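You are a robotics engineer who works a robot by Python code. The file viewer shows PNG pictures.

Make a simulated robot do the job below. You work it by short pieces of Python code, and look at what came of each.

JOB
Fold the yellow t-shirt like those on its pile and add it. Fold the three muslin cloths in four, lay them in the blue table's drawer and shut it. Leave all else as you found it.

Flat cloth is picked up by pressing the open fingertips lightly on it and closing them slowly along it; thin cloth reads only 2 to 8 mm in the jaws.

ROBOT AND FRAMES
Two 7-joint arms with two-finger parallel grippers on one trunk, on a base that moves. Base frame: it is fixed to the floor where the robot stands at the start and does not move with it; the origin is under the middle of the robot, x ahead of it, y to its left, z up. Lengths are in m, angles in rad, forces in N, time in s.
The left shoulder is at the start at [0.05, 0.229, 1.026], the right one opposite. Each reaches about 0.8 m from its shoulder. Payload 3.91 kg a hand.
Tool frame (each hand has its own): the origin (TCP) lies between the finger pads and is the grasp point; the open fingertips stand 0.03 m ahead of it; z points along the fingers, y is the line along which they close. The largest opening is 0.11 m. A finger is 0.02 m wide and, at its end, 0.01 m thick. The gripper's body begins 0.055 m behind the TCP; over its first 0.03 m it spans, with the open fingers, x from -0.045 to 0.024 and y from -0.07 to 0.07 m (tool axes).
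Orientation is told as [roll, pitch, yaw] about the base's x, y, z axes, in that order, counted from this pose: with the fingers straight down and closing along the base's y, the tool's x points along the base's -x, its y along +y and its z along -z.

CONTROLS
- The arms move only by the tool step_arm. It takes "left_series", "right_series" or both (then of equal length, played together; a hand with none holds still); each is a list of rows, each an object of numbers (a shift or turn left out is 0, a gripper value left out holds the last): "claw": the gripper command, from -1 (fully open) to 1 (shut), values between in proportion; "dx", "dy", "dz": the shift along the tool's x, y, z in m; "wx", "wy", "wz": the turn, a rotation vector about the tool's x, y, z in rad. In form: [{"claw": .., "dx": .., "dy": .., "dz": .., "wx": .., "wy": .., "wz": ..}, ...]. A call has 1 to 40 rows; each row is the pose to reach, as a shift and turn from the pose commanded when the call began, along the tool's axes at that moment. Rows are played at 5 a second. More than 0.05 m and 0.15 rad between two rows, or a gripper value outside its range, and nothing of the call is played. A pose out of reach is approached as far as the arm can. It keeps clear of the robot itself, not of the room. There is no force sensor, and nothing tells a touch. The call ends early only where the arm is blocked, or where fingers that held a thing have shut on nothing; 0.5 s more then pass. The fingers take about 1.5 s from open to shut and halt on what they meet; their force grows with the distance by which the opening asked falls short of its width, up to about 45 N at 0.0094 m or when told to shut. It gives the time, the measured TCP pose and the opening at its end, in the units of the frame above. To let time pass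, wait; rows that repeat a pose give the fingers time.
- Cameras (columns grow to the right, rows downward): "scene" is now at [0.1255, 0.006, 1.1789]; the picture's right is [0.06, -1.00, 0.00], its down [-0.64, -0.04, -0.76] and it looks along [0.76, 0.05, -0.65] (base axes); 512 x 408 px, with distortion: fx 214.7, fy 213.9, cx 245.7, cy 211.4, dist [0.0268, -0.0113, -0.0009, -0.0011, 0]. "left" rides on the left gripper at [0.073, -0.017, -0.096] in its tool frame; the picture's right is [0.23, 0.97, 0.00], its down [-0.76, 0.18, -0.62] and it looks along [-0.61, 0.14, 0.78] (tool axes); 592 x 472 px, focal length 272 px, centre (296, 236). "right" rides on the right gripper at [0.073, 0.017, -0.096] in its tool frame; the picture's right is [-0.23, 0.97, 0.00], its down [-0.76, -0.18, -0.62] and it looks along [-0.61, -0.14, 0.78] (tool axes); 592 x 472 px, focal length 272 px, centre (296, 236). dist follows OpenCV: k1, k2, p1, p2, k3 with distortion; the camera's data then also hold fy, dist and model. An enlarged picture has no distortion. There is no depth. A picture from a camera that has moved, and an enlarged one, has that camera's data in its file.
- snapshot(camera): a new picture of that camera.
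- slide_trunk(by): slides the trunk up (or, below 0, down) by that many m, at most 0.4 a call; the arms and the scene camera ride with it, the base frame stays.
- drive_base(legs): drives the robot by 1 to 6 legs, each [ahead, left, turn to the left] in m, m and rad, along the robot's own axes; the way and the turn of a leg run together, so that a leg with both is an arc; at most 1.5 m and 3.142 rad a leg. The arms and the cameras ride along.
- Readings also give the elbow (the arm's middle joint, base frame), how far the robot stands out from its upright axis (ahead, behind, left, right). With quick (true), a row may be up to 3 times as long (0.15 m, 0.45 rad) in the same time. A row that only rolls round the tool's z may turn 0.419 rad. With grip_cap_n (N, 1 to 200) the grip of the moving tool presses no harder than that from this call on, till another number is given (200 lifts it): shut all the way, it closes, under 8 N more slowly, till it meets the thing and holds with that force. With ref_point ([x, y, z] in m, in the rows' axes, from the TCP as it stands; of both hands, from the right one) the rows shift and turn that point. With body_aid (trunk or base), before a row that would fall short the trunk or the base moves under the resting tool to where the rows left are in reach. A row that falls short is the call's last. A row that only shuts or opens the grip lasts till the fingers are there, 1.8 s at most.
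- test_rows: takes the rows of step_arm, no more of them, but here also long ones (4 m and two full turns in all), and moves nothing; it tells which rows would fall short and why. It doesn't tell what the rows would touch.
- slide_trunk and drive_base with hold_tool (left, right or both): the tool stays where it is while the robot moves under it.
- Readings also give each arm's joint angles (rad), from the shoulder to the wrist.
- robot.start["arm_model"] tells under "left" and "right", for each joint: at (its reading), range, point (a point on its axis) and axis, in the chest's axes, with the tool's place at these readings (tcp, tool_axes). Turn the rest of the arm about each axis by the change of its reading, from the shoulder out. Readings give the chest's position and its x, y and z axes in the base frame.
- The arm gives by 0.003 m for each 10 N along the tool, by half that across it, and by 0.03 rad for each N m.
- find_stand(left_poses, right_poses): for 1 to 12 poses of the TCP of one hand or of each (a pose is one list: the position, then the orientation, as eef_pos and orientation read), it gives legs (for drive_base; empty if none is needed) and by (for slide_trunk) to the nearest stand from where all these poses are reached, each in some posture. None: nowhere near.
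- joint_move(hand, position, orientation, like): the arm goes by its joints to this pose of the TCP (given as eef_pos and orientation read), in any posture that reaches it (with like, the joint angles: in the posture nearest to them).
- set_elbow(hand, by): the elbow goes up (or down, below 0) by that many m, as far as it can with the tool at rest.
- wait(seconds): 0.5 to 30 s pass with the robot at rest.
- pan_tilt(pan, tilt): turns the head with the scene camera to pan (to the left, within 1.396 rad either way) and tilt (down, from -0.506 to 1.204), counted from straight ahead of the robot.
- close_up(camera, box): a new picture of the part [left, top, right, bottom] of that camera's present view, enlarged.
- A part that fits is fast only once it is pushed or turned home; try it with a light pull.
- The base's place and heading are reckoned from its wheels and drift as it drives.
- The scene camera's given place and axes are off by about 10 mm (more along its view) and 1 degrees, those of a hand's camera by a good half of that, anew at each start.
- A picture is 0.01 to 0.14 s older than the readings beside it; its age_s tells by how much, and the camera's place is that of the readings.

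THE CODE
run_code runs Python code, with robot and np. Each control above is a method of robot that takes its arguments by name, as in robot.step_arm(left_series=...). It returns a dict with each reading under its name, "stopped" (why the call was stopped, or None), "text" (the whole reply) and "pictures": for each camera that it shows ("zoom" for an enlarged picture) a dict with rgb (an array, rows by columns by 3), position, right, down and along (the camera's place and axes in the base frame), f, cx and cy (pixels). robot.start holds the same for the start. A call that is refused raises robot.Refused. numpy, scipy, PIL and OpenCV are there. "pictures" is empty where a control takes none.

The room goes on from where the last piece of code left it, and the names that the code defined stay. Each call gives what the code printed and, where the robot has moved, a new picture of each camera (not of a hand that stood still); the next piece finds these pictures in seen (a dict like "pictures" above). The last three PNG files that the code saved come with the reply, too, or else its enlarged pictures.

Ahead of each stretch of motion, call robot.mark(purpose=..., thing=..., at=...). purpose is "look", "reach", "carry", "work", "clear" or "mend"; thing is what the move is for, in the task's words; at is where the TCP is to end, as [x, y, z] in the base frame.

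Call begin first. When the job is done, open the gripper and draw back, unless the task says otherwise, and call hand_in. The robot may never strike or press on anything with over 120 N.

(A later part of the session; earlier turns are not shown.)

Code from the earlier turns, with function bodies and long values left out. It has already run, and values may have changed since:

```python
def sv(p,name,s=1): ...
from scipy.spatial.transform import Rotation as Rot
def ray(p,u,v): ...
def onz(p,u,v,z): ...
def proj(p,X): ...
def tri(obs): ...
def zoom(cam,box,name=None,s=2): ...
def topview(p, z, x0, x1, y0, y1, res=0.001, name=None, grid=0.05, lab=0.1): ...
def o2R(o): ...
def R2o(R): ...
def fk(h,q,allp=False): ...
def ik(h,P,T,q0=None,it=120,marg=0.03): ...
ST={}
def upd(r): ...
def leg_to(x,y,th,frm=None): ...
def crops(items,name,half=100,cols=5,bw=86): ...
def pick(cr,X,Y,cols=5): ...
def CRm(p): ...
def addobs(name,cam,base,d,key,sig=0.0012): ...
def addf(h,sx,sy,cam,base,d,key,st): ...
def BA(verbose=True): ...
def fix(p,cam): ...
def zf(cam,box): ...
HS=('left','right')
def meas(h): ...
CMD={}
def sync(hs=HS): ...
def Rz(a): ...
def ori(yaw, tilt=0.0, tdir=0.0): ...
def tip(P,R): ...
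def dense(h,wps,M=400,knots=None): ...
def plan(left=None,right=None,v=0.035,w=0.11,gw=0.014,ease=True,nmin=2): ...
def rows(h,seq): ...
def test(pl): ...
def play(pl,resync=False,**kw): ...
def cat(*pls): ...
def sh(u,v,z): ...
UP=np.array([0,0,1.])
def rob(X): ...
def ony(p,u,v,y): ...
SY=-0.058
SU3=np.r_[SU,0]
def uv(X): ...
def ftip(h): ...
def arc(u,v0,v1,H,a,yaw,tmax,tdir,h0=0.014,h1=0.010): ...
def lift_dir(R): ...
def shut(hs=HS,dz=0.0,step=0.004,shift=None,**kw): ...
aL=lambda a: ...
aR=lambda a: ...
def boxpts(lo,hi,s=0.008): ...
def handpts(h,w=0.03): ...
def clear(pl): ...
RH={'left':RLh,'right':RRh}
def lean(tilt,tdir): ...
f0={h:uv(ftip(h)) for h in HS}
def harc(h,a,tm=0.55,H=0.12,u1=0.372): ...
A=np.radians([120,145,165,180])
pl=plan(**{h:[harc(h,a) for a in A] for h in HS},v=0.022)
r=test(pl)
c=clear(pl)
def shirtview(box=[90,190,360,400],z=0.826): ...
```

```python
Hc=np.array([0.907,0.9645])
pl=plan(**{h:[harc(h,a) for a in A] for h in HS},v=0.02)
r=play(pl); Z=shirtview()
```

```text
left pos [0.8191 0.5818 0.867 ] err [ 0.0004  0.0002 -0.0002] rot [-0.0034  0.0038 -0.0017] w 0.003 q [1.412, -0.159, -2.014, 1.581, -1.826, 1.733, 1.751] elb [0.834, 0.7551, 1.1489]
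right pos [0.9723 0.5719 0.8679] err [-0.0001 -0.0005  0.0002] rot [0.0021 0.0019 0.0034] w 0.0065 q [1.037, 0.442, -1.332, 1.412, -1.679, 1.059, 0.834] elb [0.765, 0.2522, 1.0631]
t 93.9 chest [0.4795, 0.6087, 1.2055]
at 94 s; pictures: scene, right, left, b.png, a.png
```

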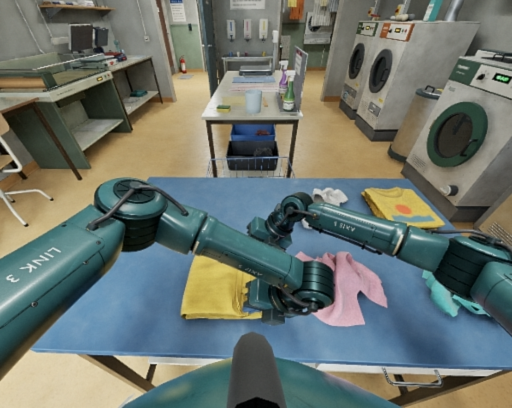

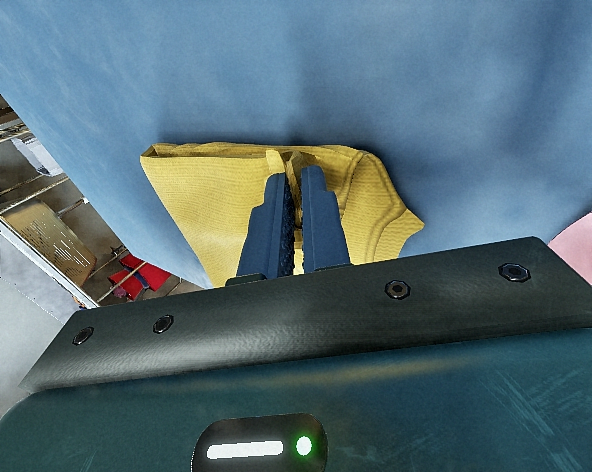

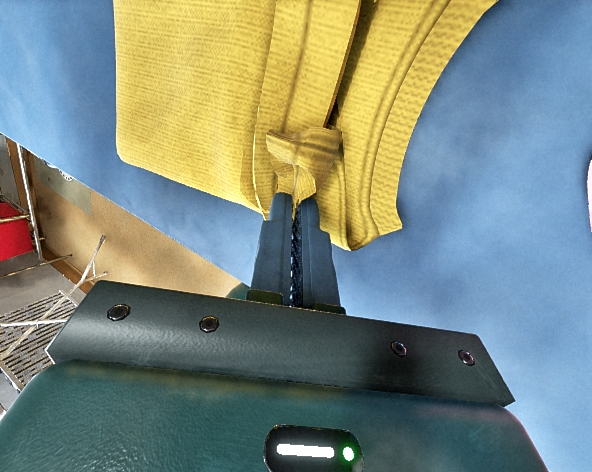

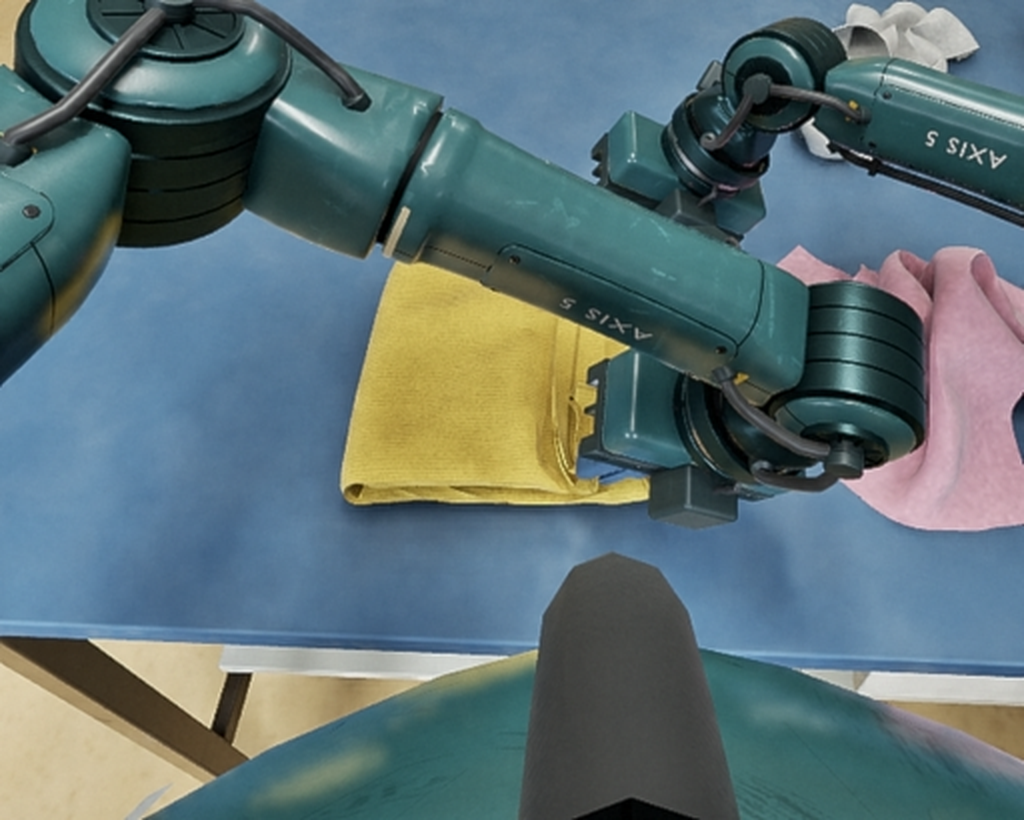

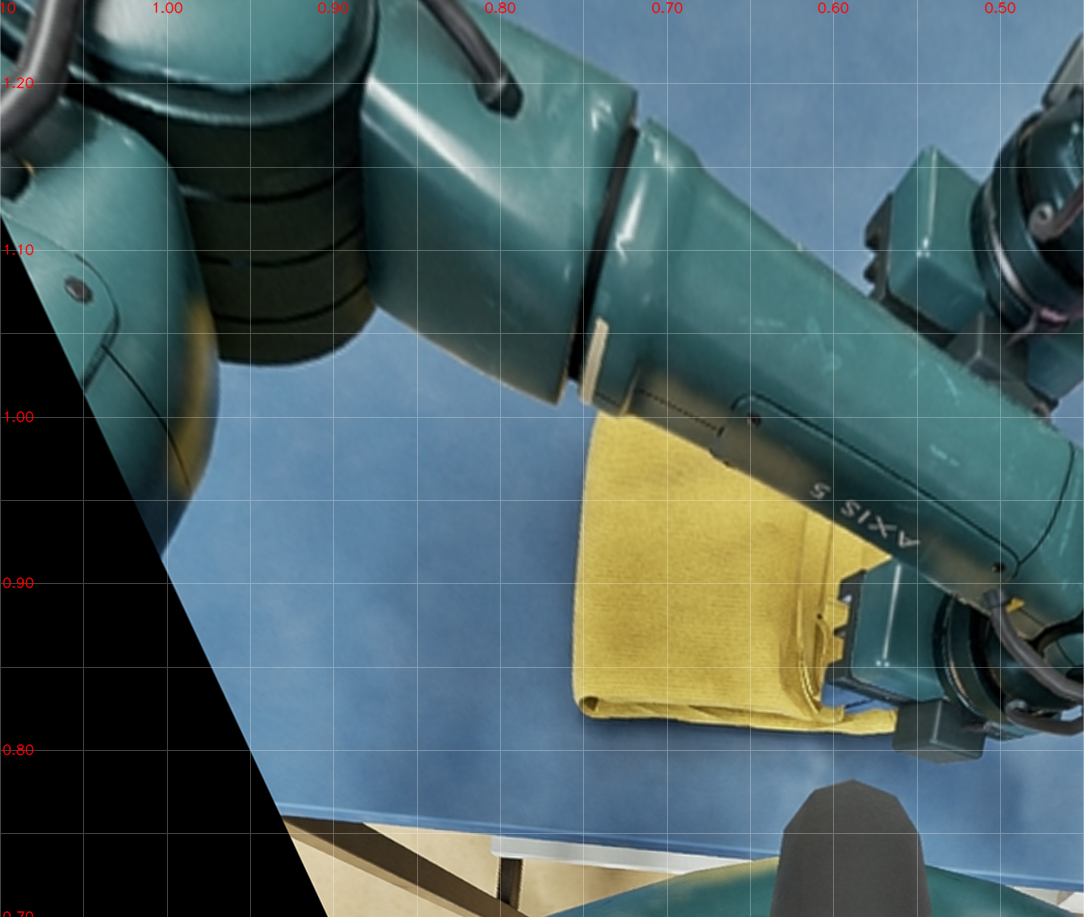

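```python
wp={}
for h in HS:
    P,R=CMD[h]; d=lift_dir(R)
    P1_=P+d*0.008+0.003*SU3
    P2_=P1_-R[:,2]*0.022+0.018*SU3+0.006*UP
    wp[h]=[(P1_,R,0.028),(P2_,R,0.032)]
p1=plan(**wp,v=0.012,gw=0.007); r=test(p1)
if 'every row is in reach' in r['text']:
    robot.mark(purpose='clear',thing='yellow t-shirt: let go of the hem',at=list(map(float,wp['left'][1][0])))
    r=play(p1)
RP={h:lean(0.42,SY-np.pi/2)@RH[h] for h in HS}
gP={'left':sh(0.226,-0.058,0.012),'right':sh(0.226,0.086,0.012)}
p2=plan(**{h:[(tip(sh(0.32,uv(gP[h])[1],0.075),RH[h]),RH[h],0.036),(tip(gP[h]+0.045*UP-0.012*SU3,RP[h]),RP[h],0.042)] for h in HS})
r=test(p2); c=clear(p2)
if 'every row is in reach' in r['text'] and c>0.015:
    robot.mark(purpose='reach',thing='yellow t-shirt: the folded edge',at=list(map(float,tip(gP['left'],RP['left']))))
    r=play(p2)
Z=shirtview()
```

```text
9 rows: every row is in reach
left pos [0.8129 0.5562 0.8961] err [ 0.     -0.0003  0.0004] rot [ 0.0033  0.0017 -0.0005] w 0.0312 q [1.445, -0.225, -1.953, 1.545, -1.768, 1.794, 1.747] elb [0.83, 0.7352, 1.1612]
right pos [0.9709 0.5469 0.8966] err [ 0.      0.0002 -0.    ] rot [-0.0018  0.0031  0.0014] w 0.0312 q [1.07, 0.522, -1.302, 1.492, -1.642, 1.112, 0.843] elb [0.76, 0.2291, 1.076]
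t 96.7 chest [0.4796, 0.6086, 1.2055]
11 rows: right hand would fall short: row 9, 10, 11 (row 9: joint 2 at its end (1 is at the shoulder); short by 0.02 m and 0.07 rad; no clear posture reaches the last pose from here; it does with the base 0.0 m ahead and 0.2 to the left; with body_aid the robot looks for a place from which the rows are in reach)
hand-hand min 0.023 (end 0.024), lowest body z 0.905
at 97 s; pictures: scene, right, left, b.png, a.png
```

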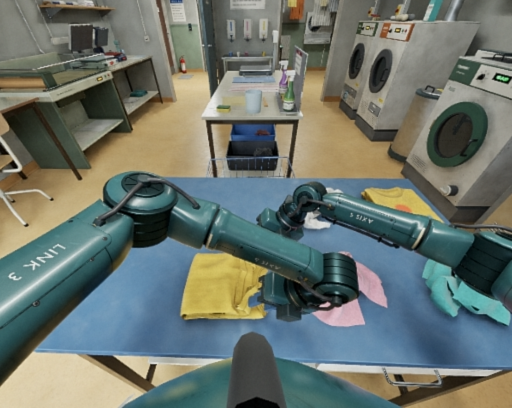

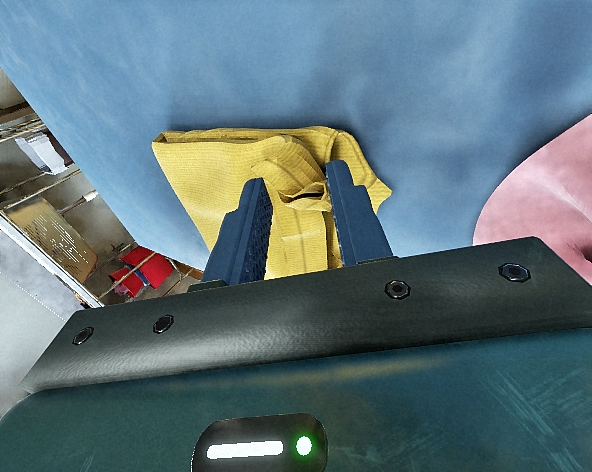

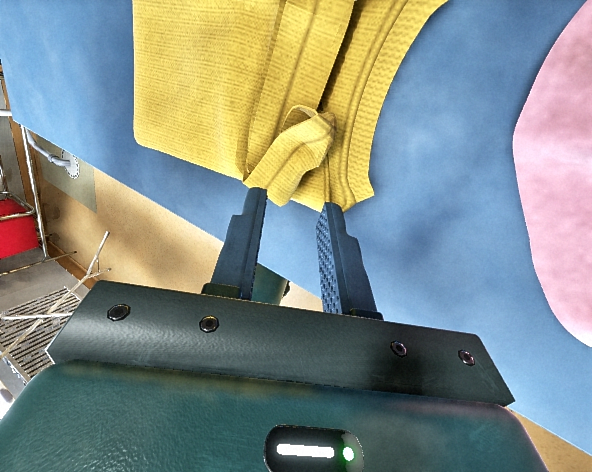

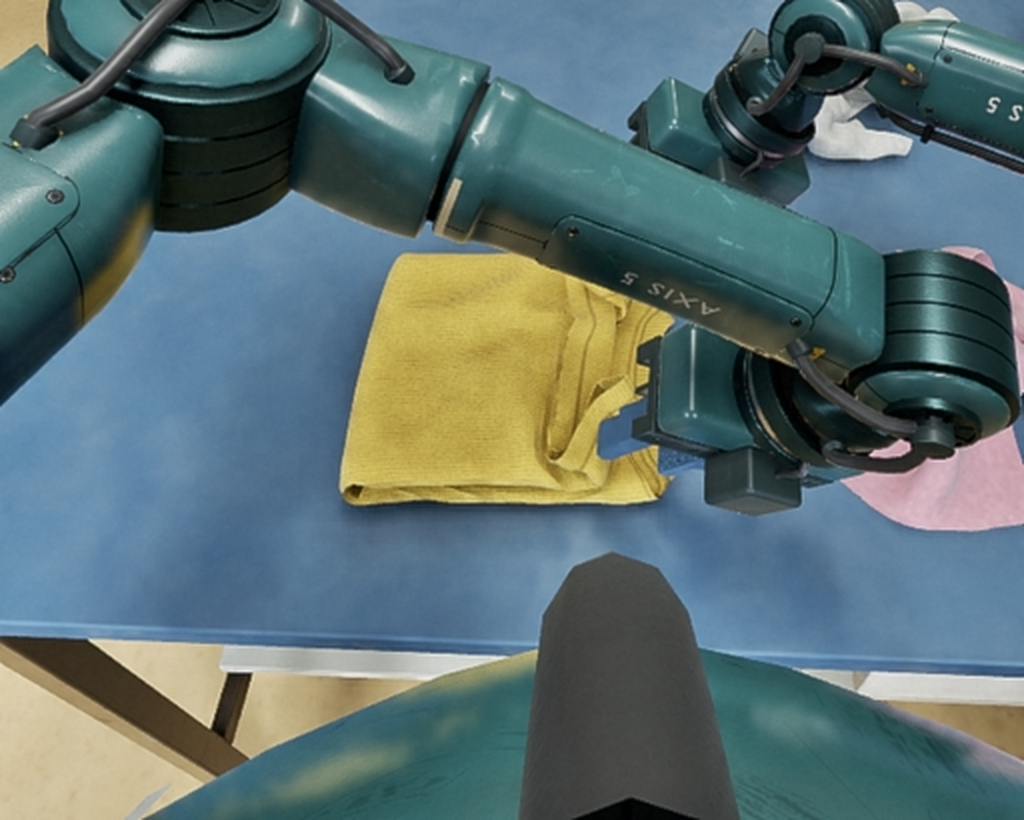

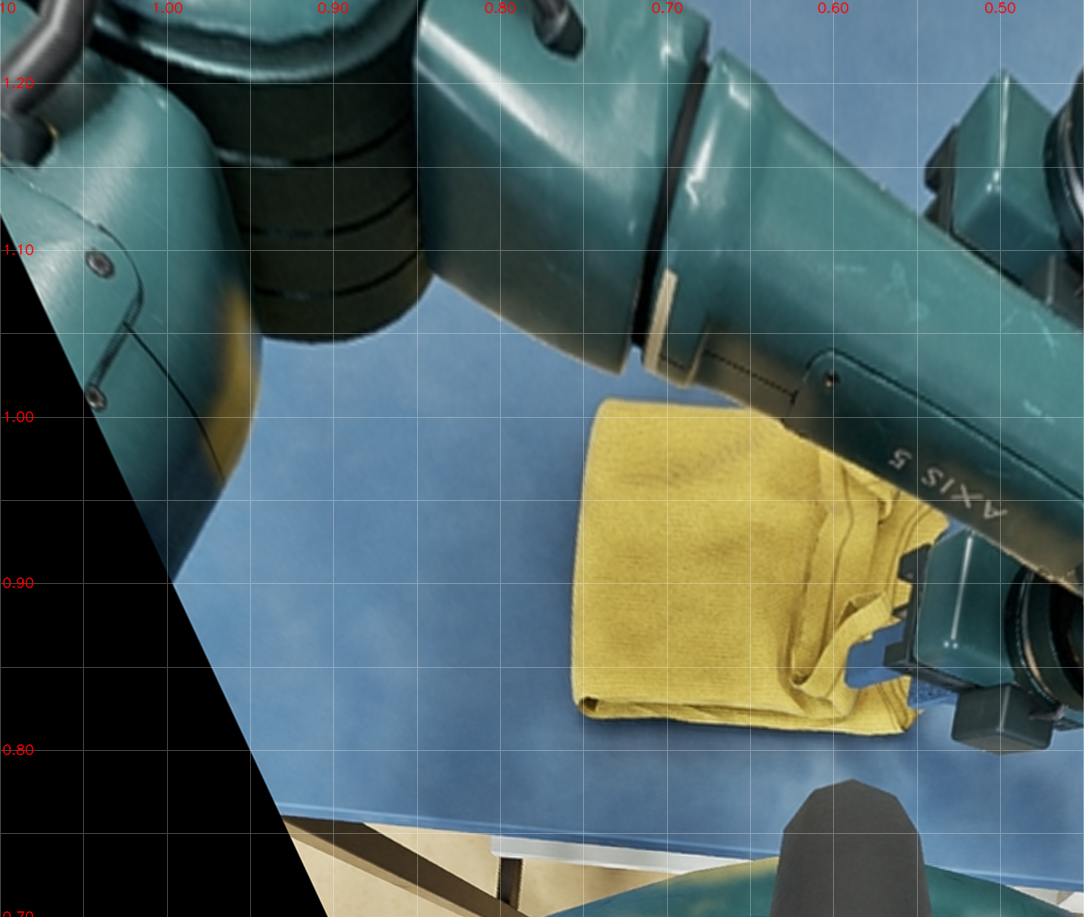

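```python
for tl in (0.3,0.24,0.18):
    RP={'left':lean(0.35,SY-np.pi/2)@RH['left'],'right':lean(tl,SY-np.pi/2)@RH['right']}
    gP={'left':sh(0.226,-0.058,0.010),'right':sh(0.230,0.086,0.008)}
    p2=plan(**{h:[(tip(sh(0.32,uv(gP[h])[1],0.075),RH[h]),RH[h],0.036),(tip(gP[h]+0.035*UP,RP[h]),RP[h],0.042),(tip(gP[h],RP[h]),RP[h],0.042)] for h in HS})
    print(tl); r=test(p2); c=clear(p2)
R_=fix(seen['right'],'right'); L=fix(seen['left'],'left')
for q in [(152,147),(160,131)]: print([uv(onz(R_,*q,z)) for z in (0.822,0.83,0.838)])
print([uv(onz(L,135,142,z)) for z in (0.822,0.83,0.838)])
print([uv(onz(Z,343/2,488/2,0.83)),uv(onz(Z,397/2,258/2,0.835)),uv(onz(Z,360/2,505/2,0.82))])
```

```text
0.3
11 rows: right hand would fall short: row 8, 9, 10, 11 (row 8: joint 2 at its end (1 is at the shoulder); short by 0.008 m and 0.017 rad; no clear posture reaches the last pose from here; it does with the base 0.0 m ahead and 0.1 to the left and the trunk moved by -0.15; with body_aid the robot looks for a place from which the rows are in reach)
hand-hand min 0.023 (end 0.025), lowest body z 0.875
0.24
11 rows: right hand would fall short: row 9, 10, 11 (row 9: joint 2 at its end (1 is at the shoulder); short by 0.028 m and 0.07 rad; no clear posture reaches the last pose from here; it does with the base 0.0 m ahead and 0.1 to the left and the trunk moved by -0.15; with body_aid the robot looks for a place from which the rows are in reach)
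hand-hand min 0.024 (end 0.025), lowest body z 0.875
0.18
11 rows: right hand would fall short: row 9, 10, 11 (row 9: joint 2 at its end (1 is at the shoulder); short by 0.021 m and 0.052 rad; no clear posture reaches the last pose from here; it does with the base 0.0 m ahead and 0.1 to the left; with body_aid the robot looks for a place from which the rows are in reach)
hand-hand min 0.024 (end 0.025), lowest body z 0.875
[array([0.1826, 0.089 ]), array([0.1982, 0.0926]), array([0.2138, 0.0961])]
[array([0.2127, 0.1048]), array([0.2267, 0.1075]), array([0.2407, 0.1102])]
[array([ 0.1819, -0.0875]), array([ 0.194, -0.084]), array([ 0.2061, -0.0805])]
[array([ 0.2165, -0.0666]), array([0.2212, 0.1047]), array([ 0.2264, -0.0728])]
at 97 s; pictures: scene
```

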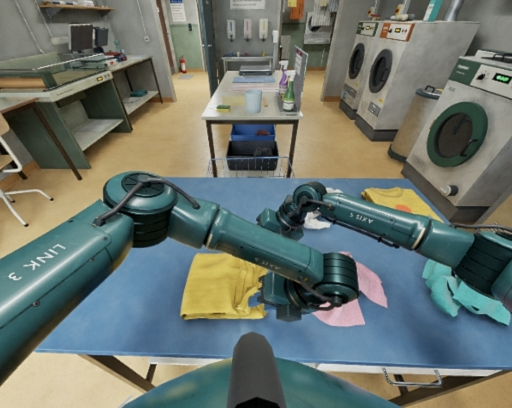

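```python
RP={h:lean(0.40,SY-np.pi/2)@RH[h] for h in HS}
gP={'left':sh(0.226,-0.055,0.012),'right':sh(0.230,0.086,0.012)}
step=np.array([0.014,0.135,0])
p2=plan(**{h:[(tip(gP[h]+0.05*UP-0.01*SU3-step,RP[h]),RP[h],0.042)] for h in HS})
r=test(p2); c=clear(p2)
if 'every row is in reach' in r['text'] and c>0.015:
    robot.mark(purpose='reach',thing='yellow t-shirt: the folded edge',at=list(map(float,tip(gP['left'],RP['left']))))
    r=play(p2)
    x,y,t=ST['robot x, y, heading']
    r=upd(robot.drive_base(legs=[leg_to(x+step[0],y+step[1],t)])); print(r['stopped'],r['robot x, y, heading']); sync()
    print({h:(uv(ftip(h)),ftip(h)[2]) for h in HS})
Z=shirtview([130,190,400,400])
```

```text
11 rows: every row is in reach
hand-hand min 0.021 (end 0.021), lowest body z 0.902
left pos [0.8201 0.6287 0.9072] err [-0.0002 -0.0001  0.    ] rot [0.0002 0.001  0.0019] w 0.0418 q [1.365, 0.648, -1.838, 2.22, -2.208, 0.995, 1.765] elb [0.7991, 0.996, 1.1471]
right pos [0.9667 0.6166 0.9083] err [-0.0001  0.0001  0.0006] rot [ 0.0018 -0.0031  0.0004] w 0.0403 q [1.358, -0.173, -1.674, 0.941, -1.868, 1.756, 1.15] elb [0.8169, 0.437, 1.1391]
t 99.3 chest [0.4794, 0.6087, 1.2049]
None [0.4916, 0.746, -0.04]
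{'left': (array([ 0.2142, -0.0566]), np.float64(0.8800873383434319)), 'right': (array([0.2188, 0.0846]), np.float64(0.8803987942814367))}
at 101 s; pictures: scene, right, left, b.png, a.png
```

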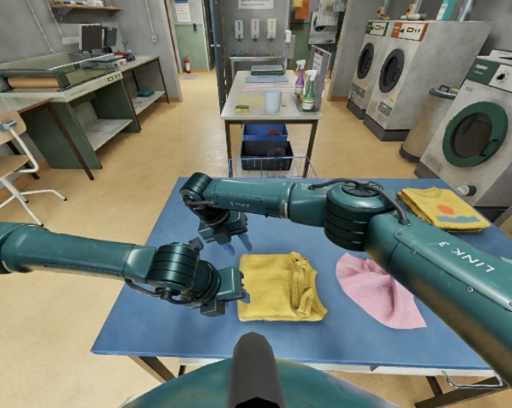

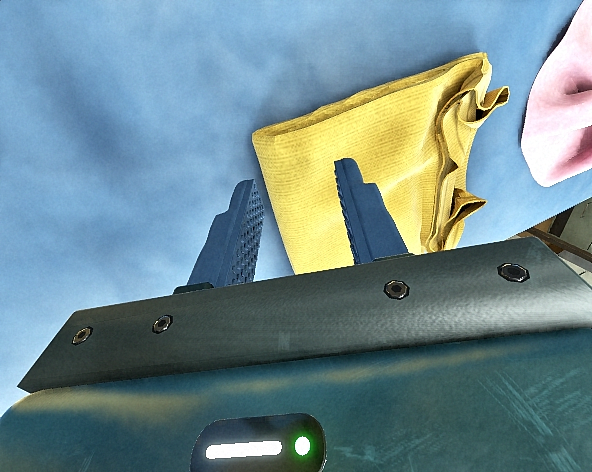

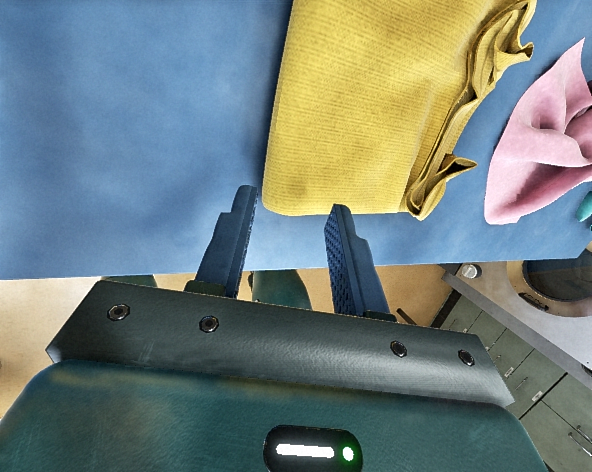

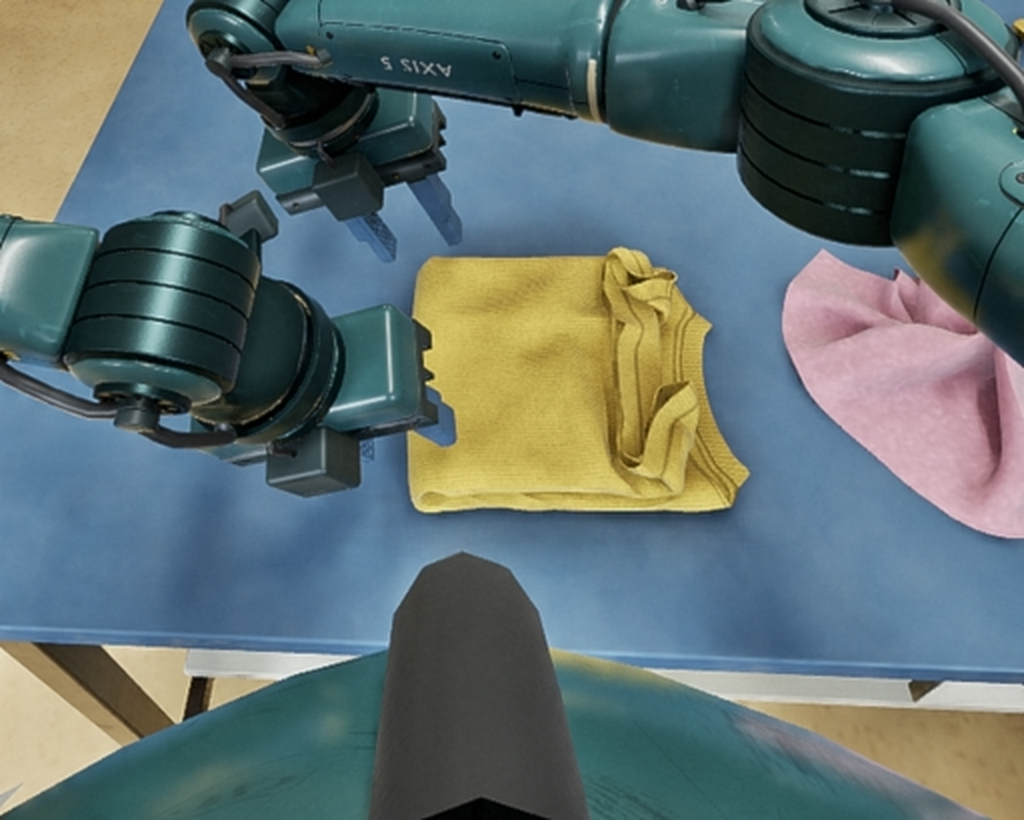

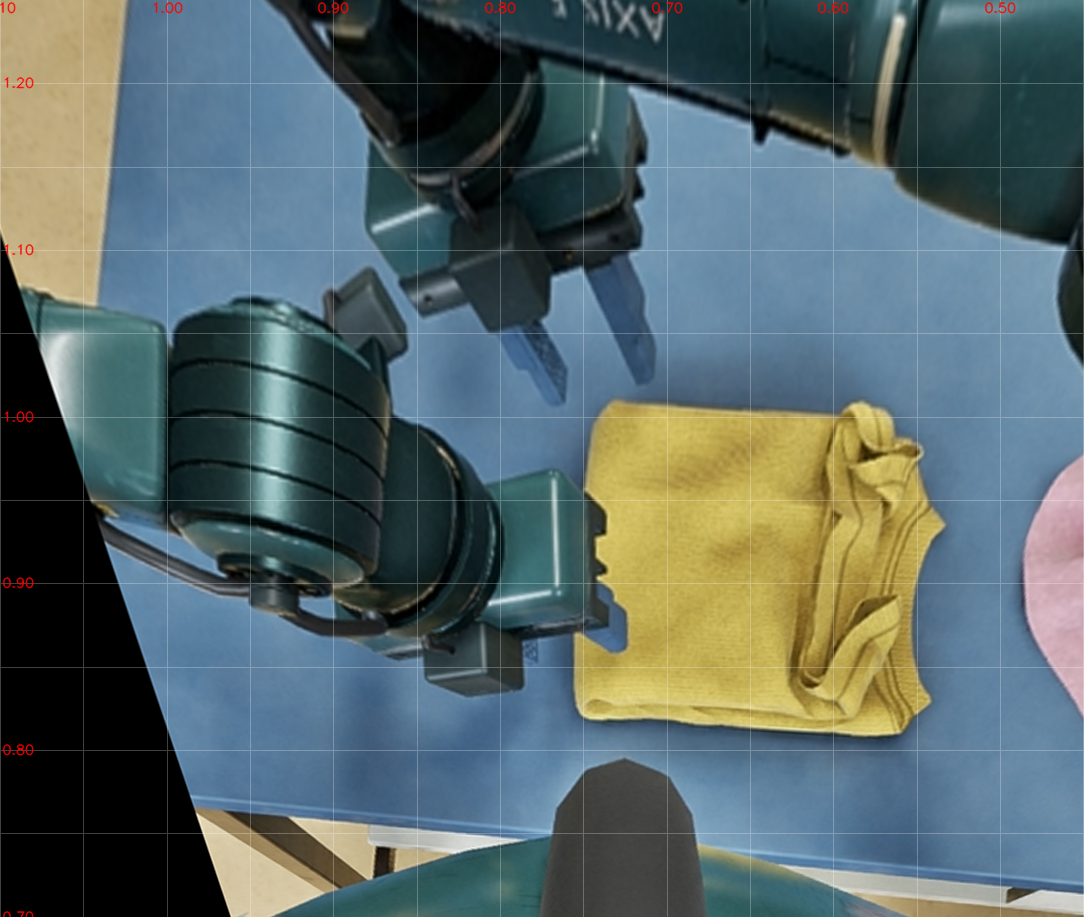

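```python
R_=fix(seen['right'],'right'); L=fix(seen['left'],'left')
for q in [(252,135),(264,180),(280,225)]: print('R',[uv(onz(R_,*q,z)) for z in (0.825,0.832,0.838)])
for q in [(263,195),(268,140),(290,215)]: print('L',[uv(onz(L,*q,z)) for z in (0.825,0.832,0.838)])
print([uv(onz(Z,408/2,470/2,0.83)),uv(onz(Z,414/2,290/2,0.83))])
```

```text
R [array([0.2126, 0.1029]), array([0.2114, 0.1048]), array([0.2104, 0.1064])]
R [array([0.2105, 0.0711]), array([0.2094, 0.0742]), array([0.2084, 0.0769])]
R [array([0.2109, 0.0302]), array([0.2098, 0.0349]), array([0.2088, 0.039 ])]
L [array([ 0.2165, -0.0714]), array([ 0.2135, -0.0687]), array([ 0.211 , -0.0664])]
L [array([ 0.2125, -0.0313]), array([ 0.2097, -0.0302]), array([ 0.2073, -0.0292])]
L [array([ 0.2434, -0.0874]), array([ 0.2394, -0.0841]), array([ 0.236 , -0.0812])]
[array([ 0.2126, -0.0521]), array([0.2133, 0.0818])]
at 101 s; pictures: none, as the robot has not moved
```

```python
tl=0.28
RP={h:lean(tl,SY-np.pi/2)@RH[h] for h in HS}
w0=0.046
gP={'left':sh(0.2045+w0/2*np.cos(tl),-0.058,0.0055+w0/2*np.sin(tl)),'right':sh(0.2035+w0/2*np.cos(tl),0.087,0.0035+w0/2*np.sin(tl))}
pl=plan(**{h:[(tip(gP[h]+0.018*UP-0.003*SU3,RP[h]),RP[h],w0),(tip(gP[h],RP[h]),RP[h],w0)] for h in HS},v=0.010)
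r=test(pl); c=clear(pl)
r=play(pl)
a=zoom('right',[180,90,420,282]); b=zoom('left',[180,120,420,312]); sv(np.hstack([a['rgb'],b['rgb']]),'a.png')
```

```text
7 rows: every row is in reach
hand-hand min 0.021 (end 0.025), lowest body z 0.883
left pos [0.8302 0.7507 0.8582] err [-0.0003  0.0006 -0.    ] rot [-0.0006  0.0021  0.0015] w 0.0447 q [1.281, 0.499, -1.883, 2.093, -2.288, 1.08, 1.803] elb [0.8251, 1.0921, 1.119]
right pos [0.9818 0.7434 0.8562] err [ 0.0005  0.0009 -0.0006] rot [-0.005   0.0003  0.0004] w 0.0462 q [1.271, -0.096, -1.681, 0.969, -1.899, 1.597, 1.134] elb [0.826, 0.5519, 1.1119]
t 102.9 chest [0.492, 0.7452, 1.2048]
at 103 s; pictures: scene, right, left, a.png
```

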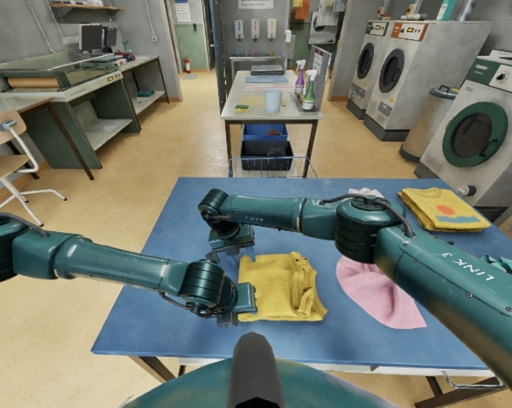

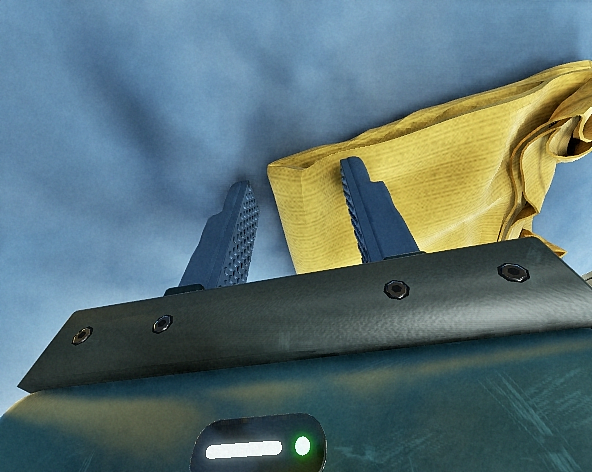

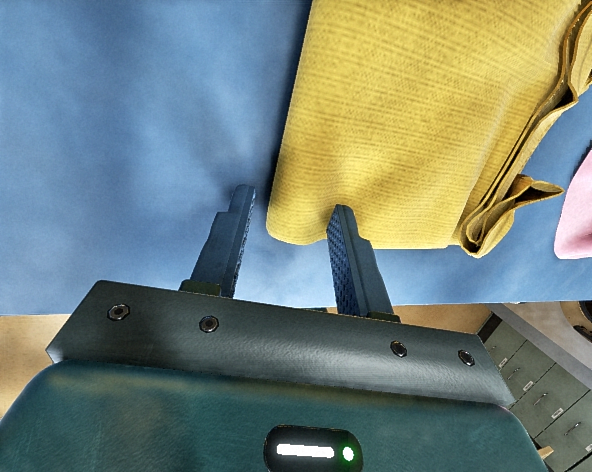

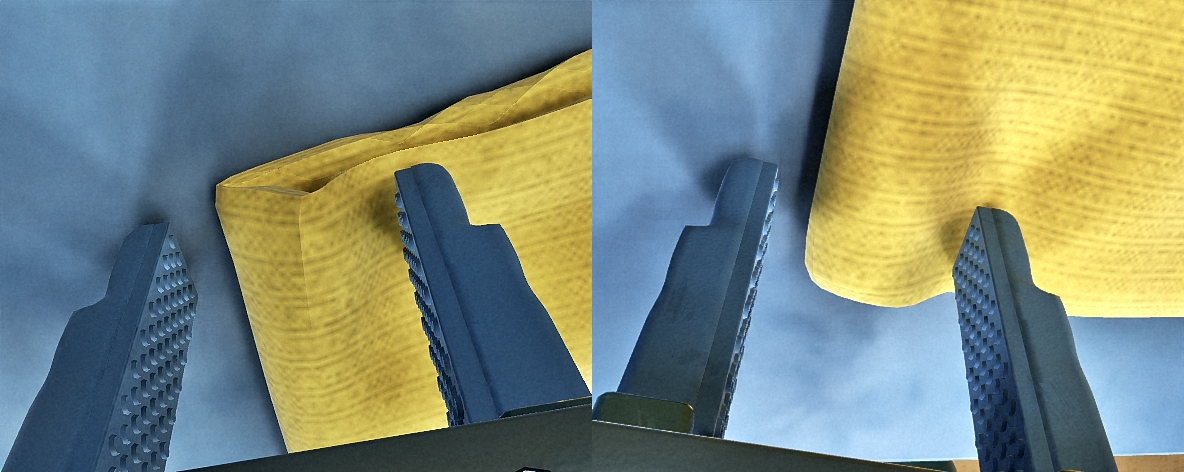

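```python
robot.mark(purpose='reach',thing='yellow t-shirt: grip the folded edge',at=list(map(float,CMD['left'][0])))
r=shut(shift={h:0.010*SU3-0.006*UP for h in HS},step=0.005)
a=zoom('right',[180,90,420,282]); b=zoom('left',[180,120,420,312]); sv(np.hstack([a['rgb'],b['rgb']]),'c.png')
Z=shirtview([130,190,400,400])
```

```text
left pos [0.8303 0.7408 0.8568] err [0.0004 0.0007 0.0046] rot [-0.0084 -0.0109  0.0019] w 0.0085 q [1.283, 0.463, -1.892, 2.072, -2.304, 1.077, 1.827] elb [0.829, 1.082, 1.1181]
right pos [0.9803 0.7344 0.8543] err [-0.0004  0.0019  0.0035] rot [-0.0032 -0.0038  0.0004] w 0.0077 q [1.267, -0.063, -1.684, 1.007, -1.904, 1.588, 1.143] elb [0.827, 0.5421, 1.1111]
t 105.3 chest [0.4912, 0.7459, 1.2055]
at 105 s; pictures: scene, right, left, c.png, b.png, a.png
```

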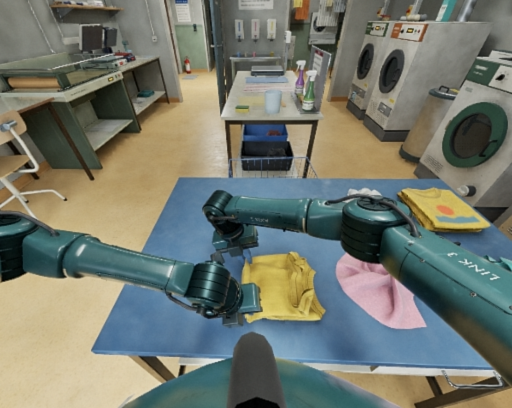

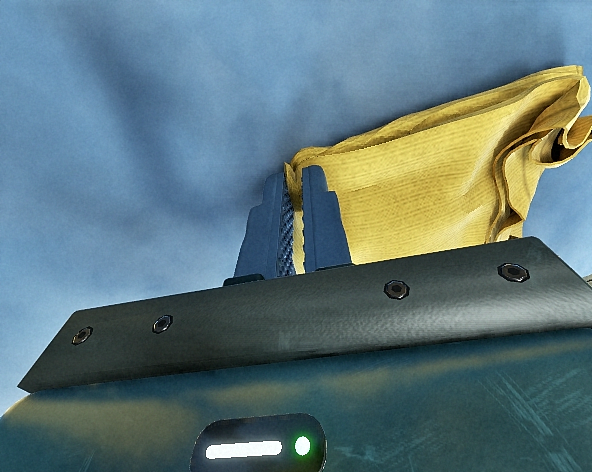

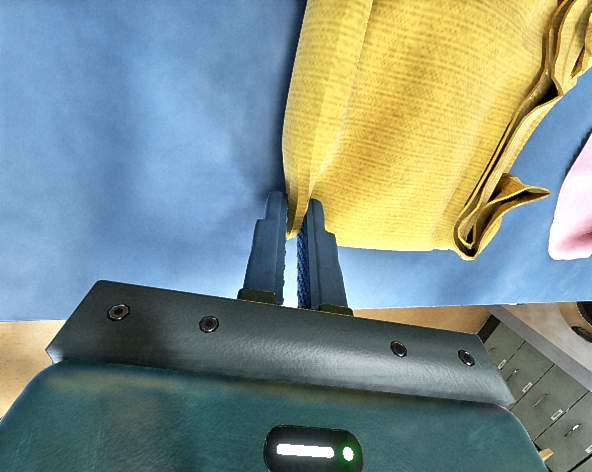

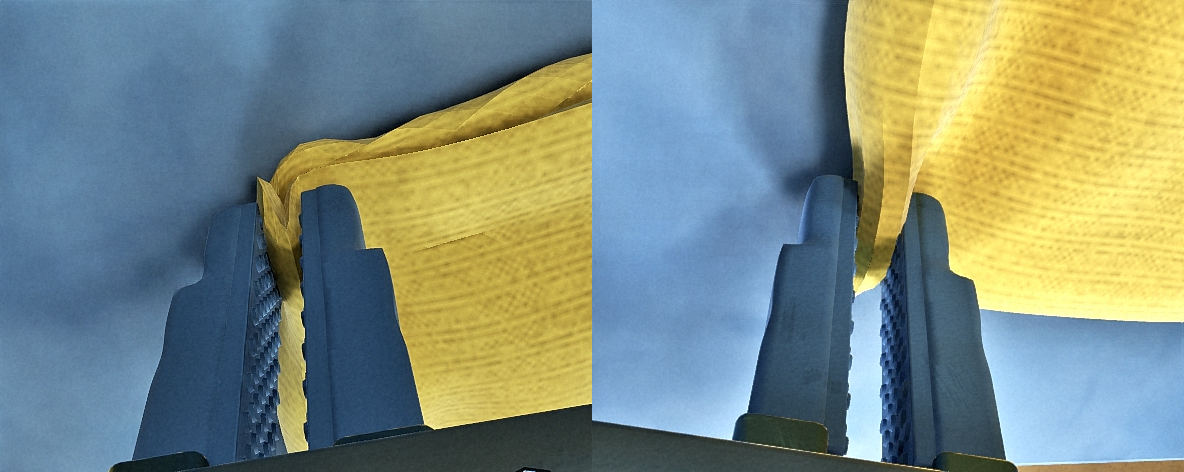

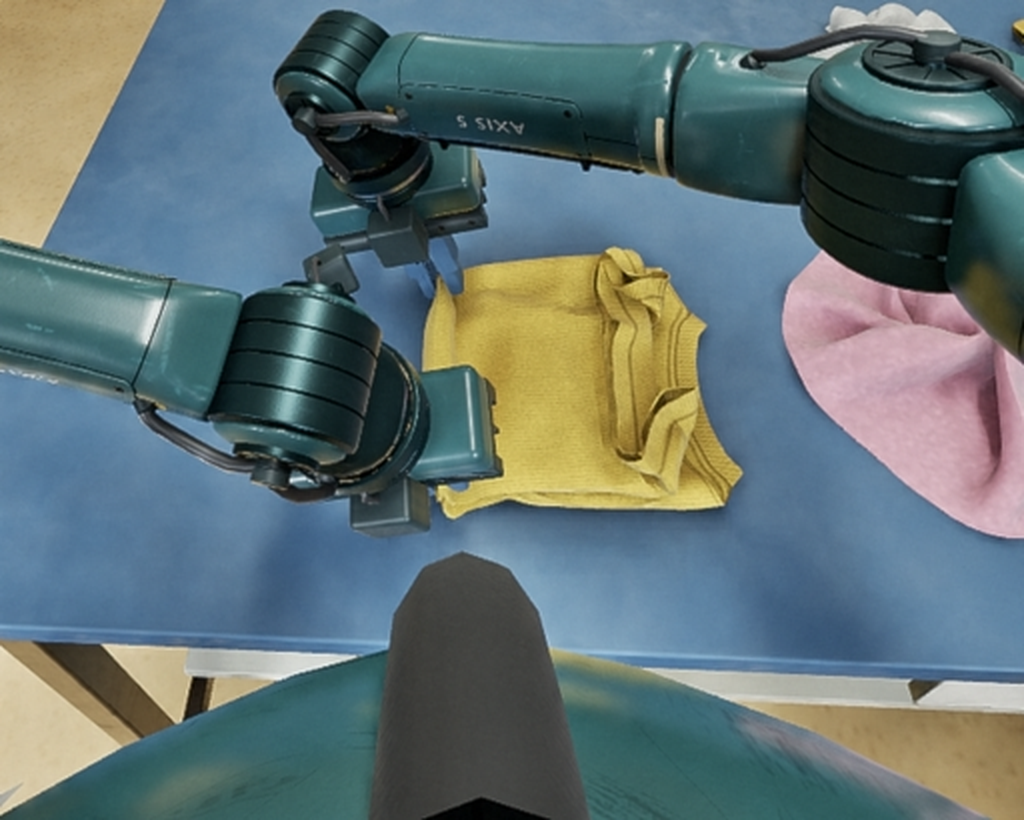

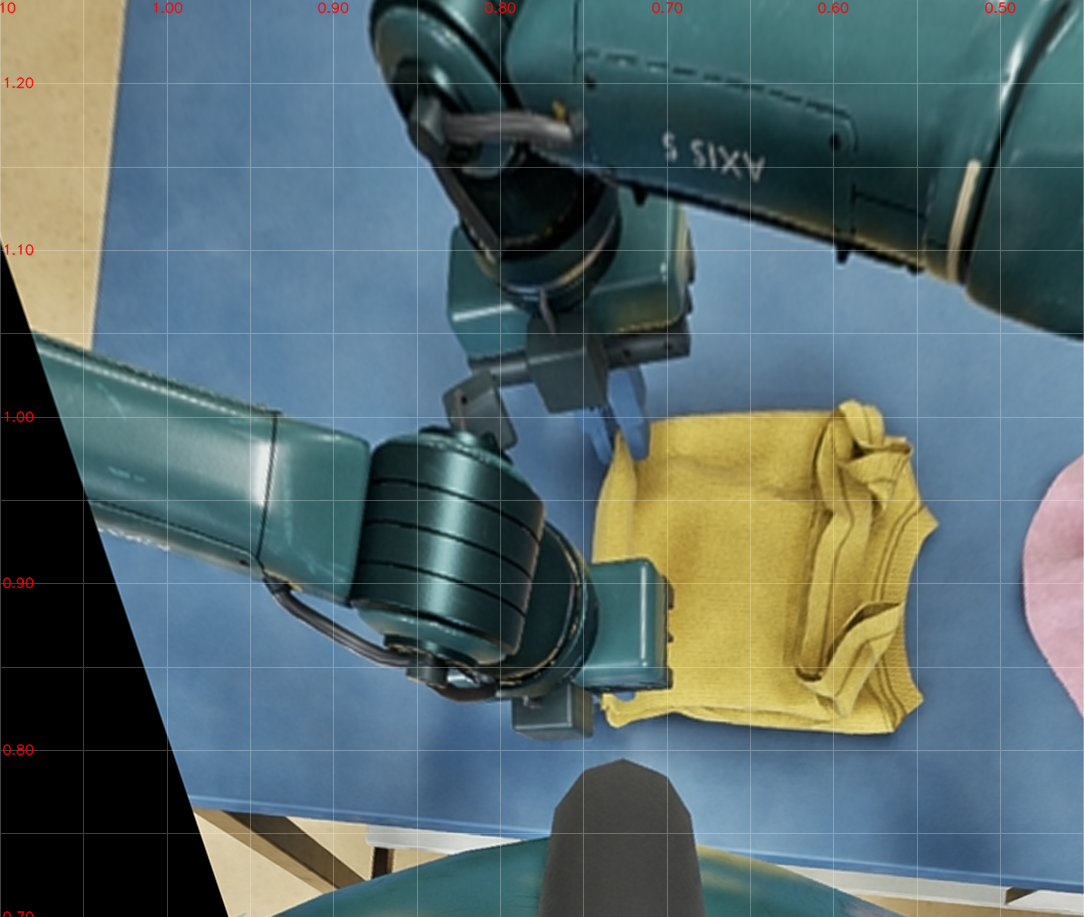

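```python
fL,fR=ftip('left'),ftip('right'); M0=(fL+fR)/2; OFF={'left':fL-M0,'right':fR-M0}
for o in OFF.values(): o[2]=0
print(M0,OFF)
def pair(h,M,dpsi,tilt):
    # tilt>0: fingers point to the print side
    R=Rz(dpsi)@lean(tilt,SY+np.pi/2)@RH[h]; return (tip(np.array(M)+Rz(dpsi)@OFF[h],R),R)
W=[(M0+[0,-0.004,0.03],0,-0.28),(M0+[0,-0.025,0.09],0,-0.2),(M0+[0,-0.075,0.165],0,-0.05),(M0+[0.01,-0.11,0.235],-0.15,0.0),
   ([0.96,0.64,1.10],-0.8,0.15),([1.02,0.70,1.115],-np.pi/2,0.45)]
pl=plan(**{h:[pair(h,*w) for w in W] for h in HS},v=0.02,w=0.09)
r=test(pl); c=clear(pl)
```

```text
[0.9078 0.728  0.823 ] {'left': array([-0.0724,  0.0037,  0.    ]), 'right': array([ 0.0724, -0.0037,  0.    ])}
32 rows: every row is in reach
hand-hand min 0.021 (end 0.025), lowest body z 0.883
at 105 s; pictures: scene
```

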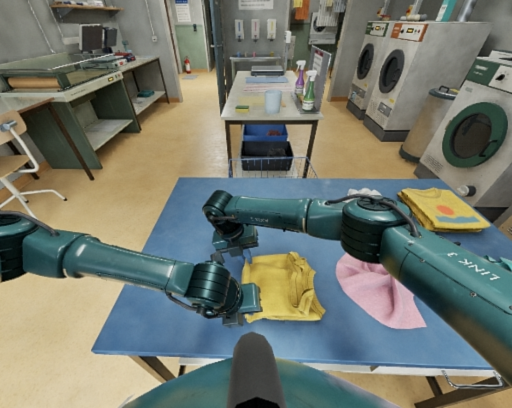

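```python
Zp3=zf('scene',[385,170,505,266]); sv(Zp3,'c.png',2)
robot.mark(purpose='carry',thing='folded yellow t-shirt to its pile',at=[1.05,0.11,0.90])
r=play(pl)
Z=zf('scene',[150,110,380,293]); sv(Z,'b.png',2)
```

```text
left pos [1.0109 0.7789 1.1416] err [-0.0004 -0.0002  0.0001] rot [-0.      0.0009  0.003 ] w 0.0073 q [1.733, 0.527, -1.449, 1.749, -1.742, 1.4, -0.384] elb [0.832, 1.0992, 1.2541]
right pos [1.0033 0.6292 1.142 ] err [ 0.      0.0009 -0.    ] rot [ 0.002  -0.0001  0.0022] w 0.0067 q [1.677, 0.518, -1.367, 1.759, -1.859, 1.658, 2.78] elb [0.803, 0.3661, 1.241]
t 112.1 chest [0.4922, 0.7454, 1.2068]
at 112 s; pictures: scene, right, left, c.png, b.png
```

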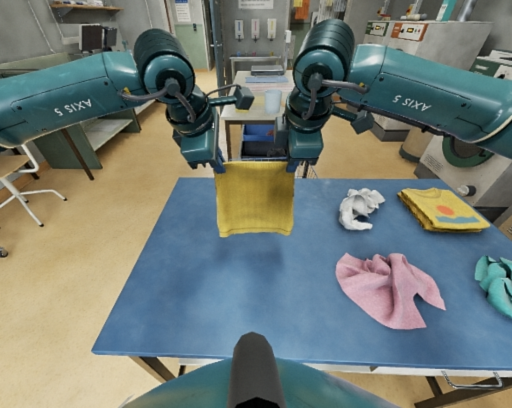

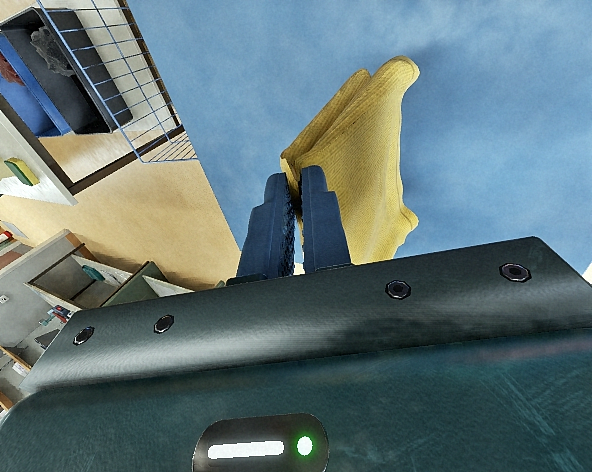

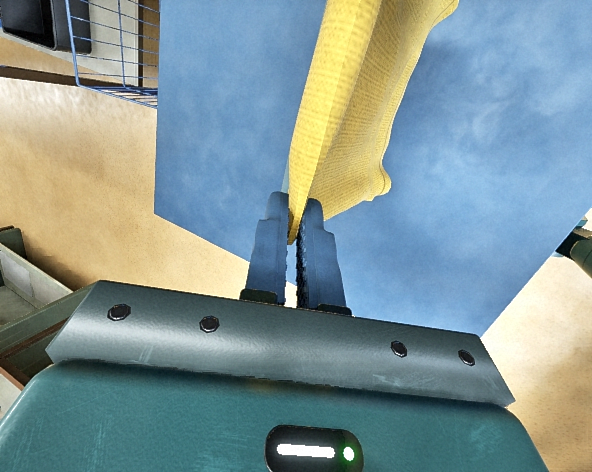

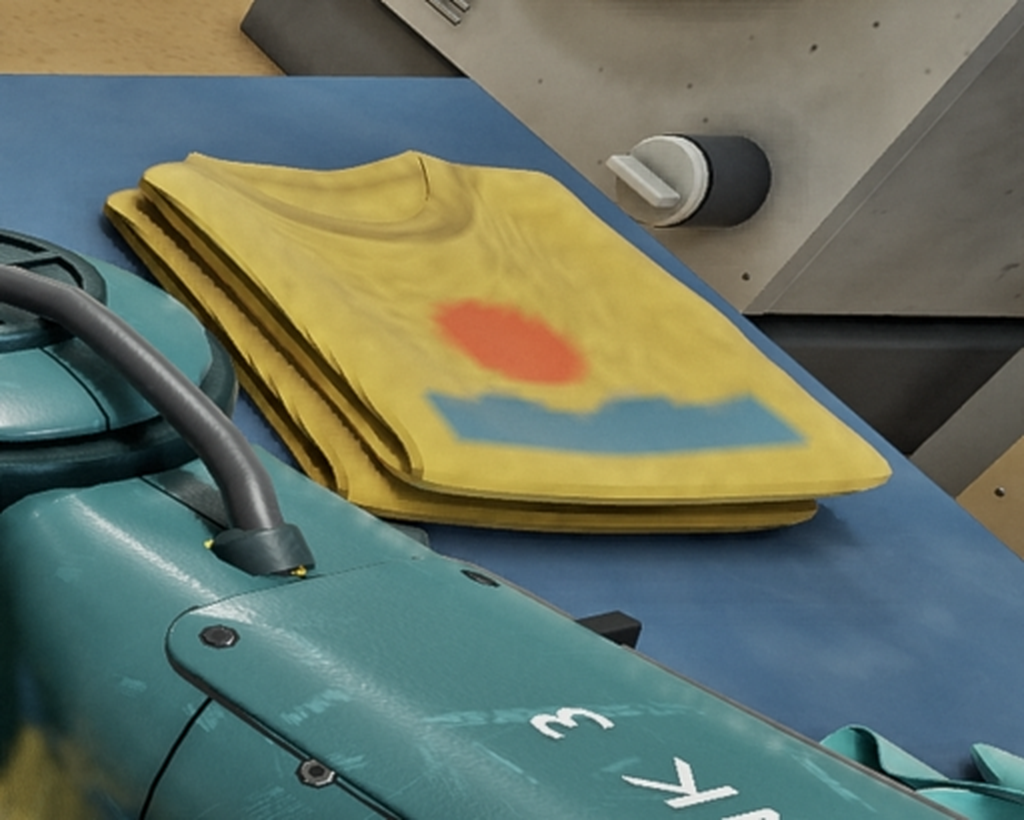

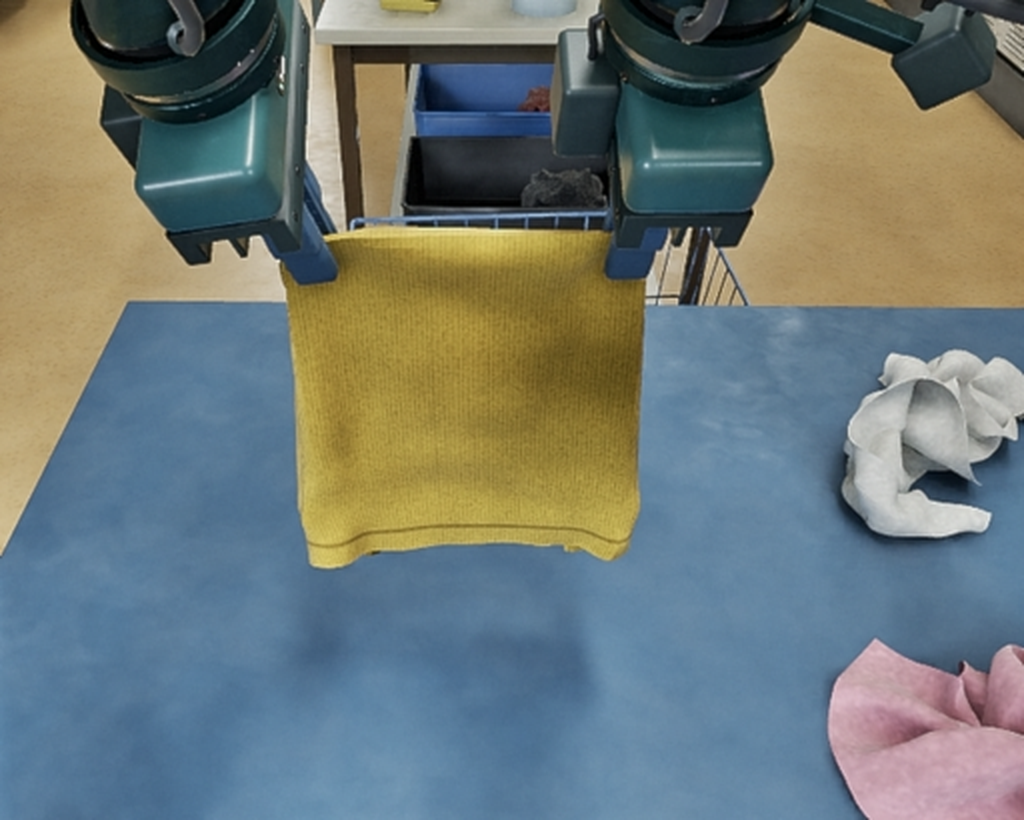

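```python
Zp3b=zf('scene',[385,170,505,266])
r=upd(robot.drive_base(legs=[leg_to(0.437,0.075,-0.06)])); print(r['text']); sync()
Z=zf('scene',[130,130,400,345]); sv(Z,'b.png',2)
```

```text
t: 123.0
left_eef_pos: [0.9626, 0.1537, 1.1416]
left_orientation: [-0.457, 0.18, 1.412]
left_gripper_width: 0.0073
left_joint angles: [1.733, 0.527, -1.449, 1.751, -1.742, 1.4, -0.38]
left_elbow: [0.789, 0.4759, 1.2541]
right_eef_pos: [0.9527, 0.0037, 1.1425]
right_orientation: [-0.448, -0.002, 1.499]
right_gripper_width: 0.0067
right_joint angles: [1.679, 0.517, -1.365, 1.756, -1.857, 1.658, 2.777]
right_elbow: [0.748, -0.255, 1.2409]
trunk travel left (down, up): [-0.427, 0.076]
robot x, y, heading: [0.4451, 0.1272, -0.062]
stands out: [0.55, 0.3, 0.43, 0.43]
chest position: [0.4433, 0.1289, 1.2066]
chest axes: [[0.9982, -0.0595, -0.0001], [0.0595, 0.9982, 0.0], [0.0001, 0.0, 1.0]]
head pan, tilt: [0.002, 0.719]
stopped in leg 1: the robot was blocked (the scanner: something stands in the base's way); the commanded pose is now the measured one
at 123 s; pictures: scene, right, left, b.png
```

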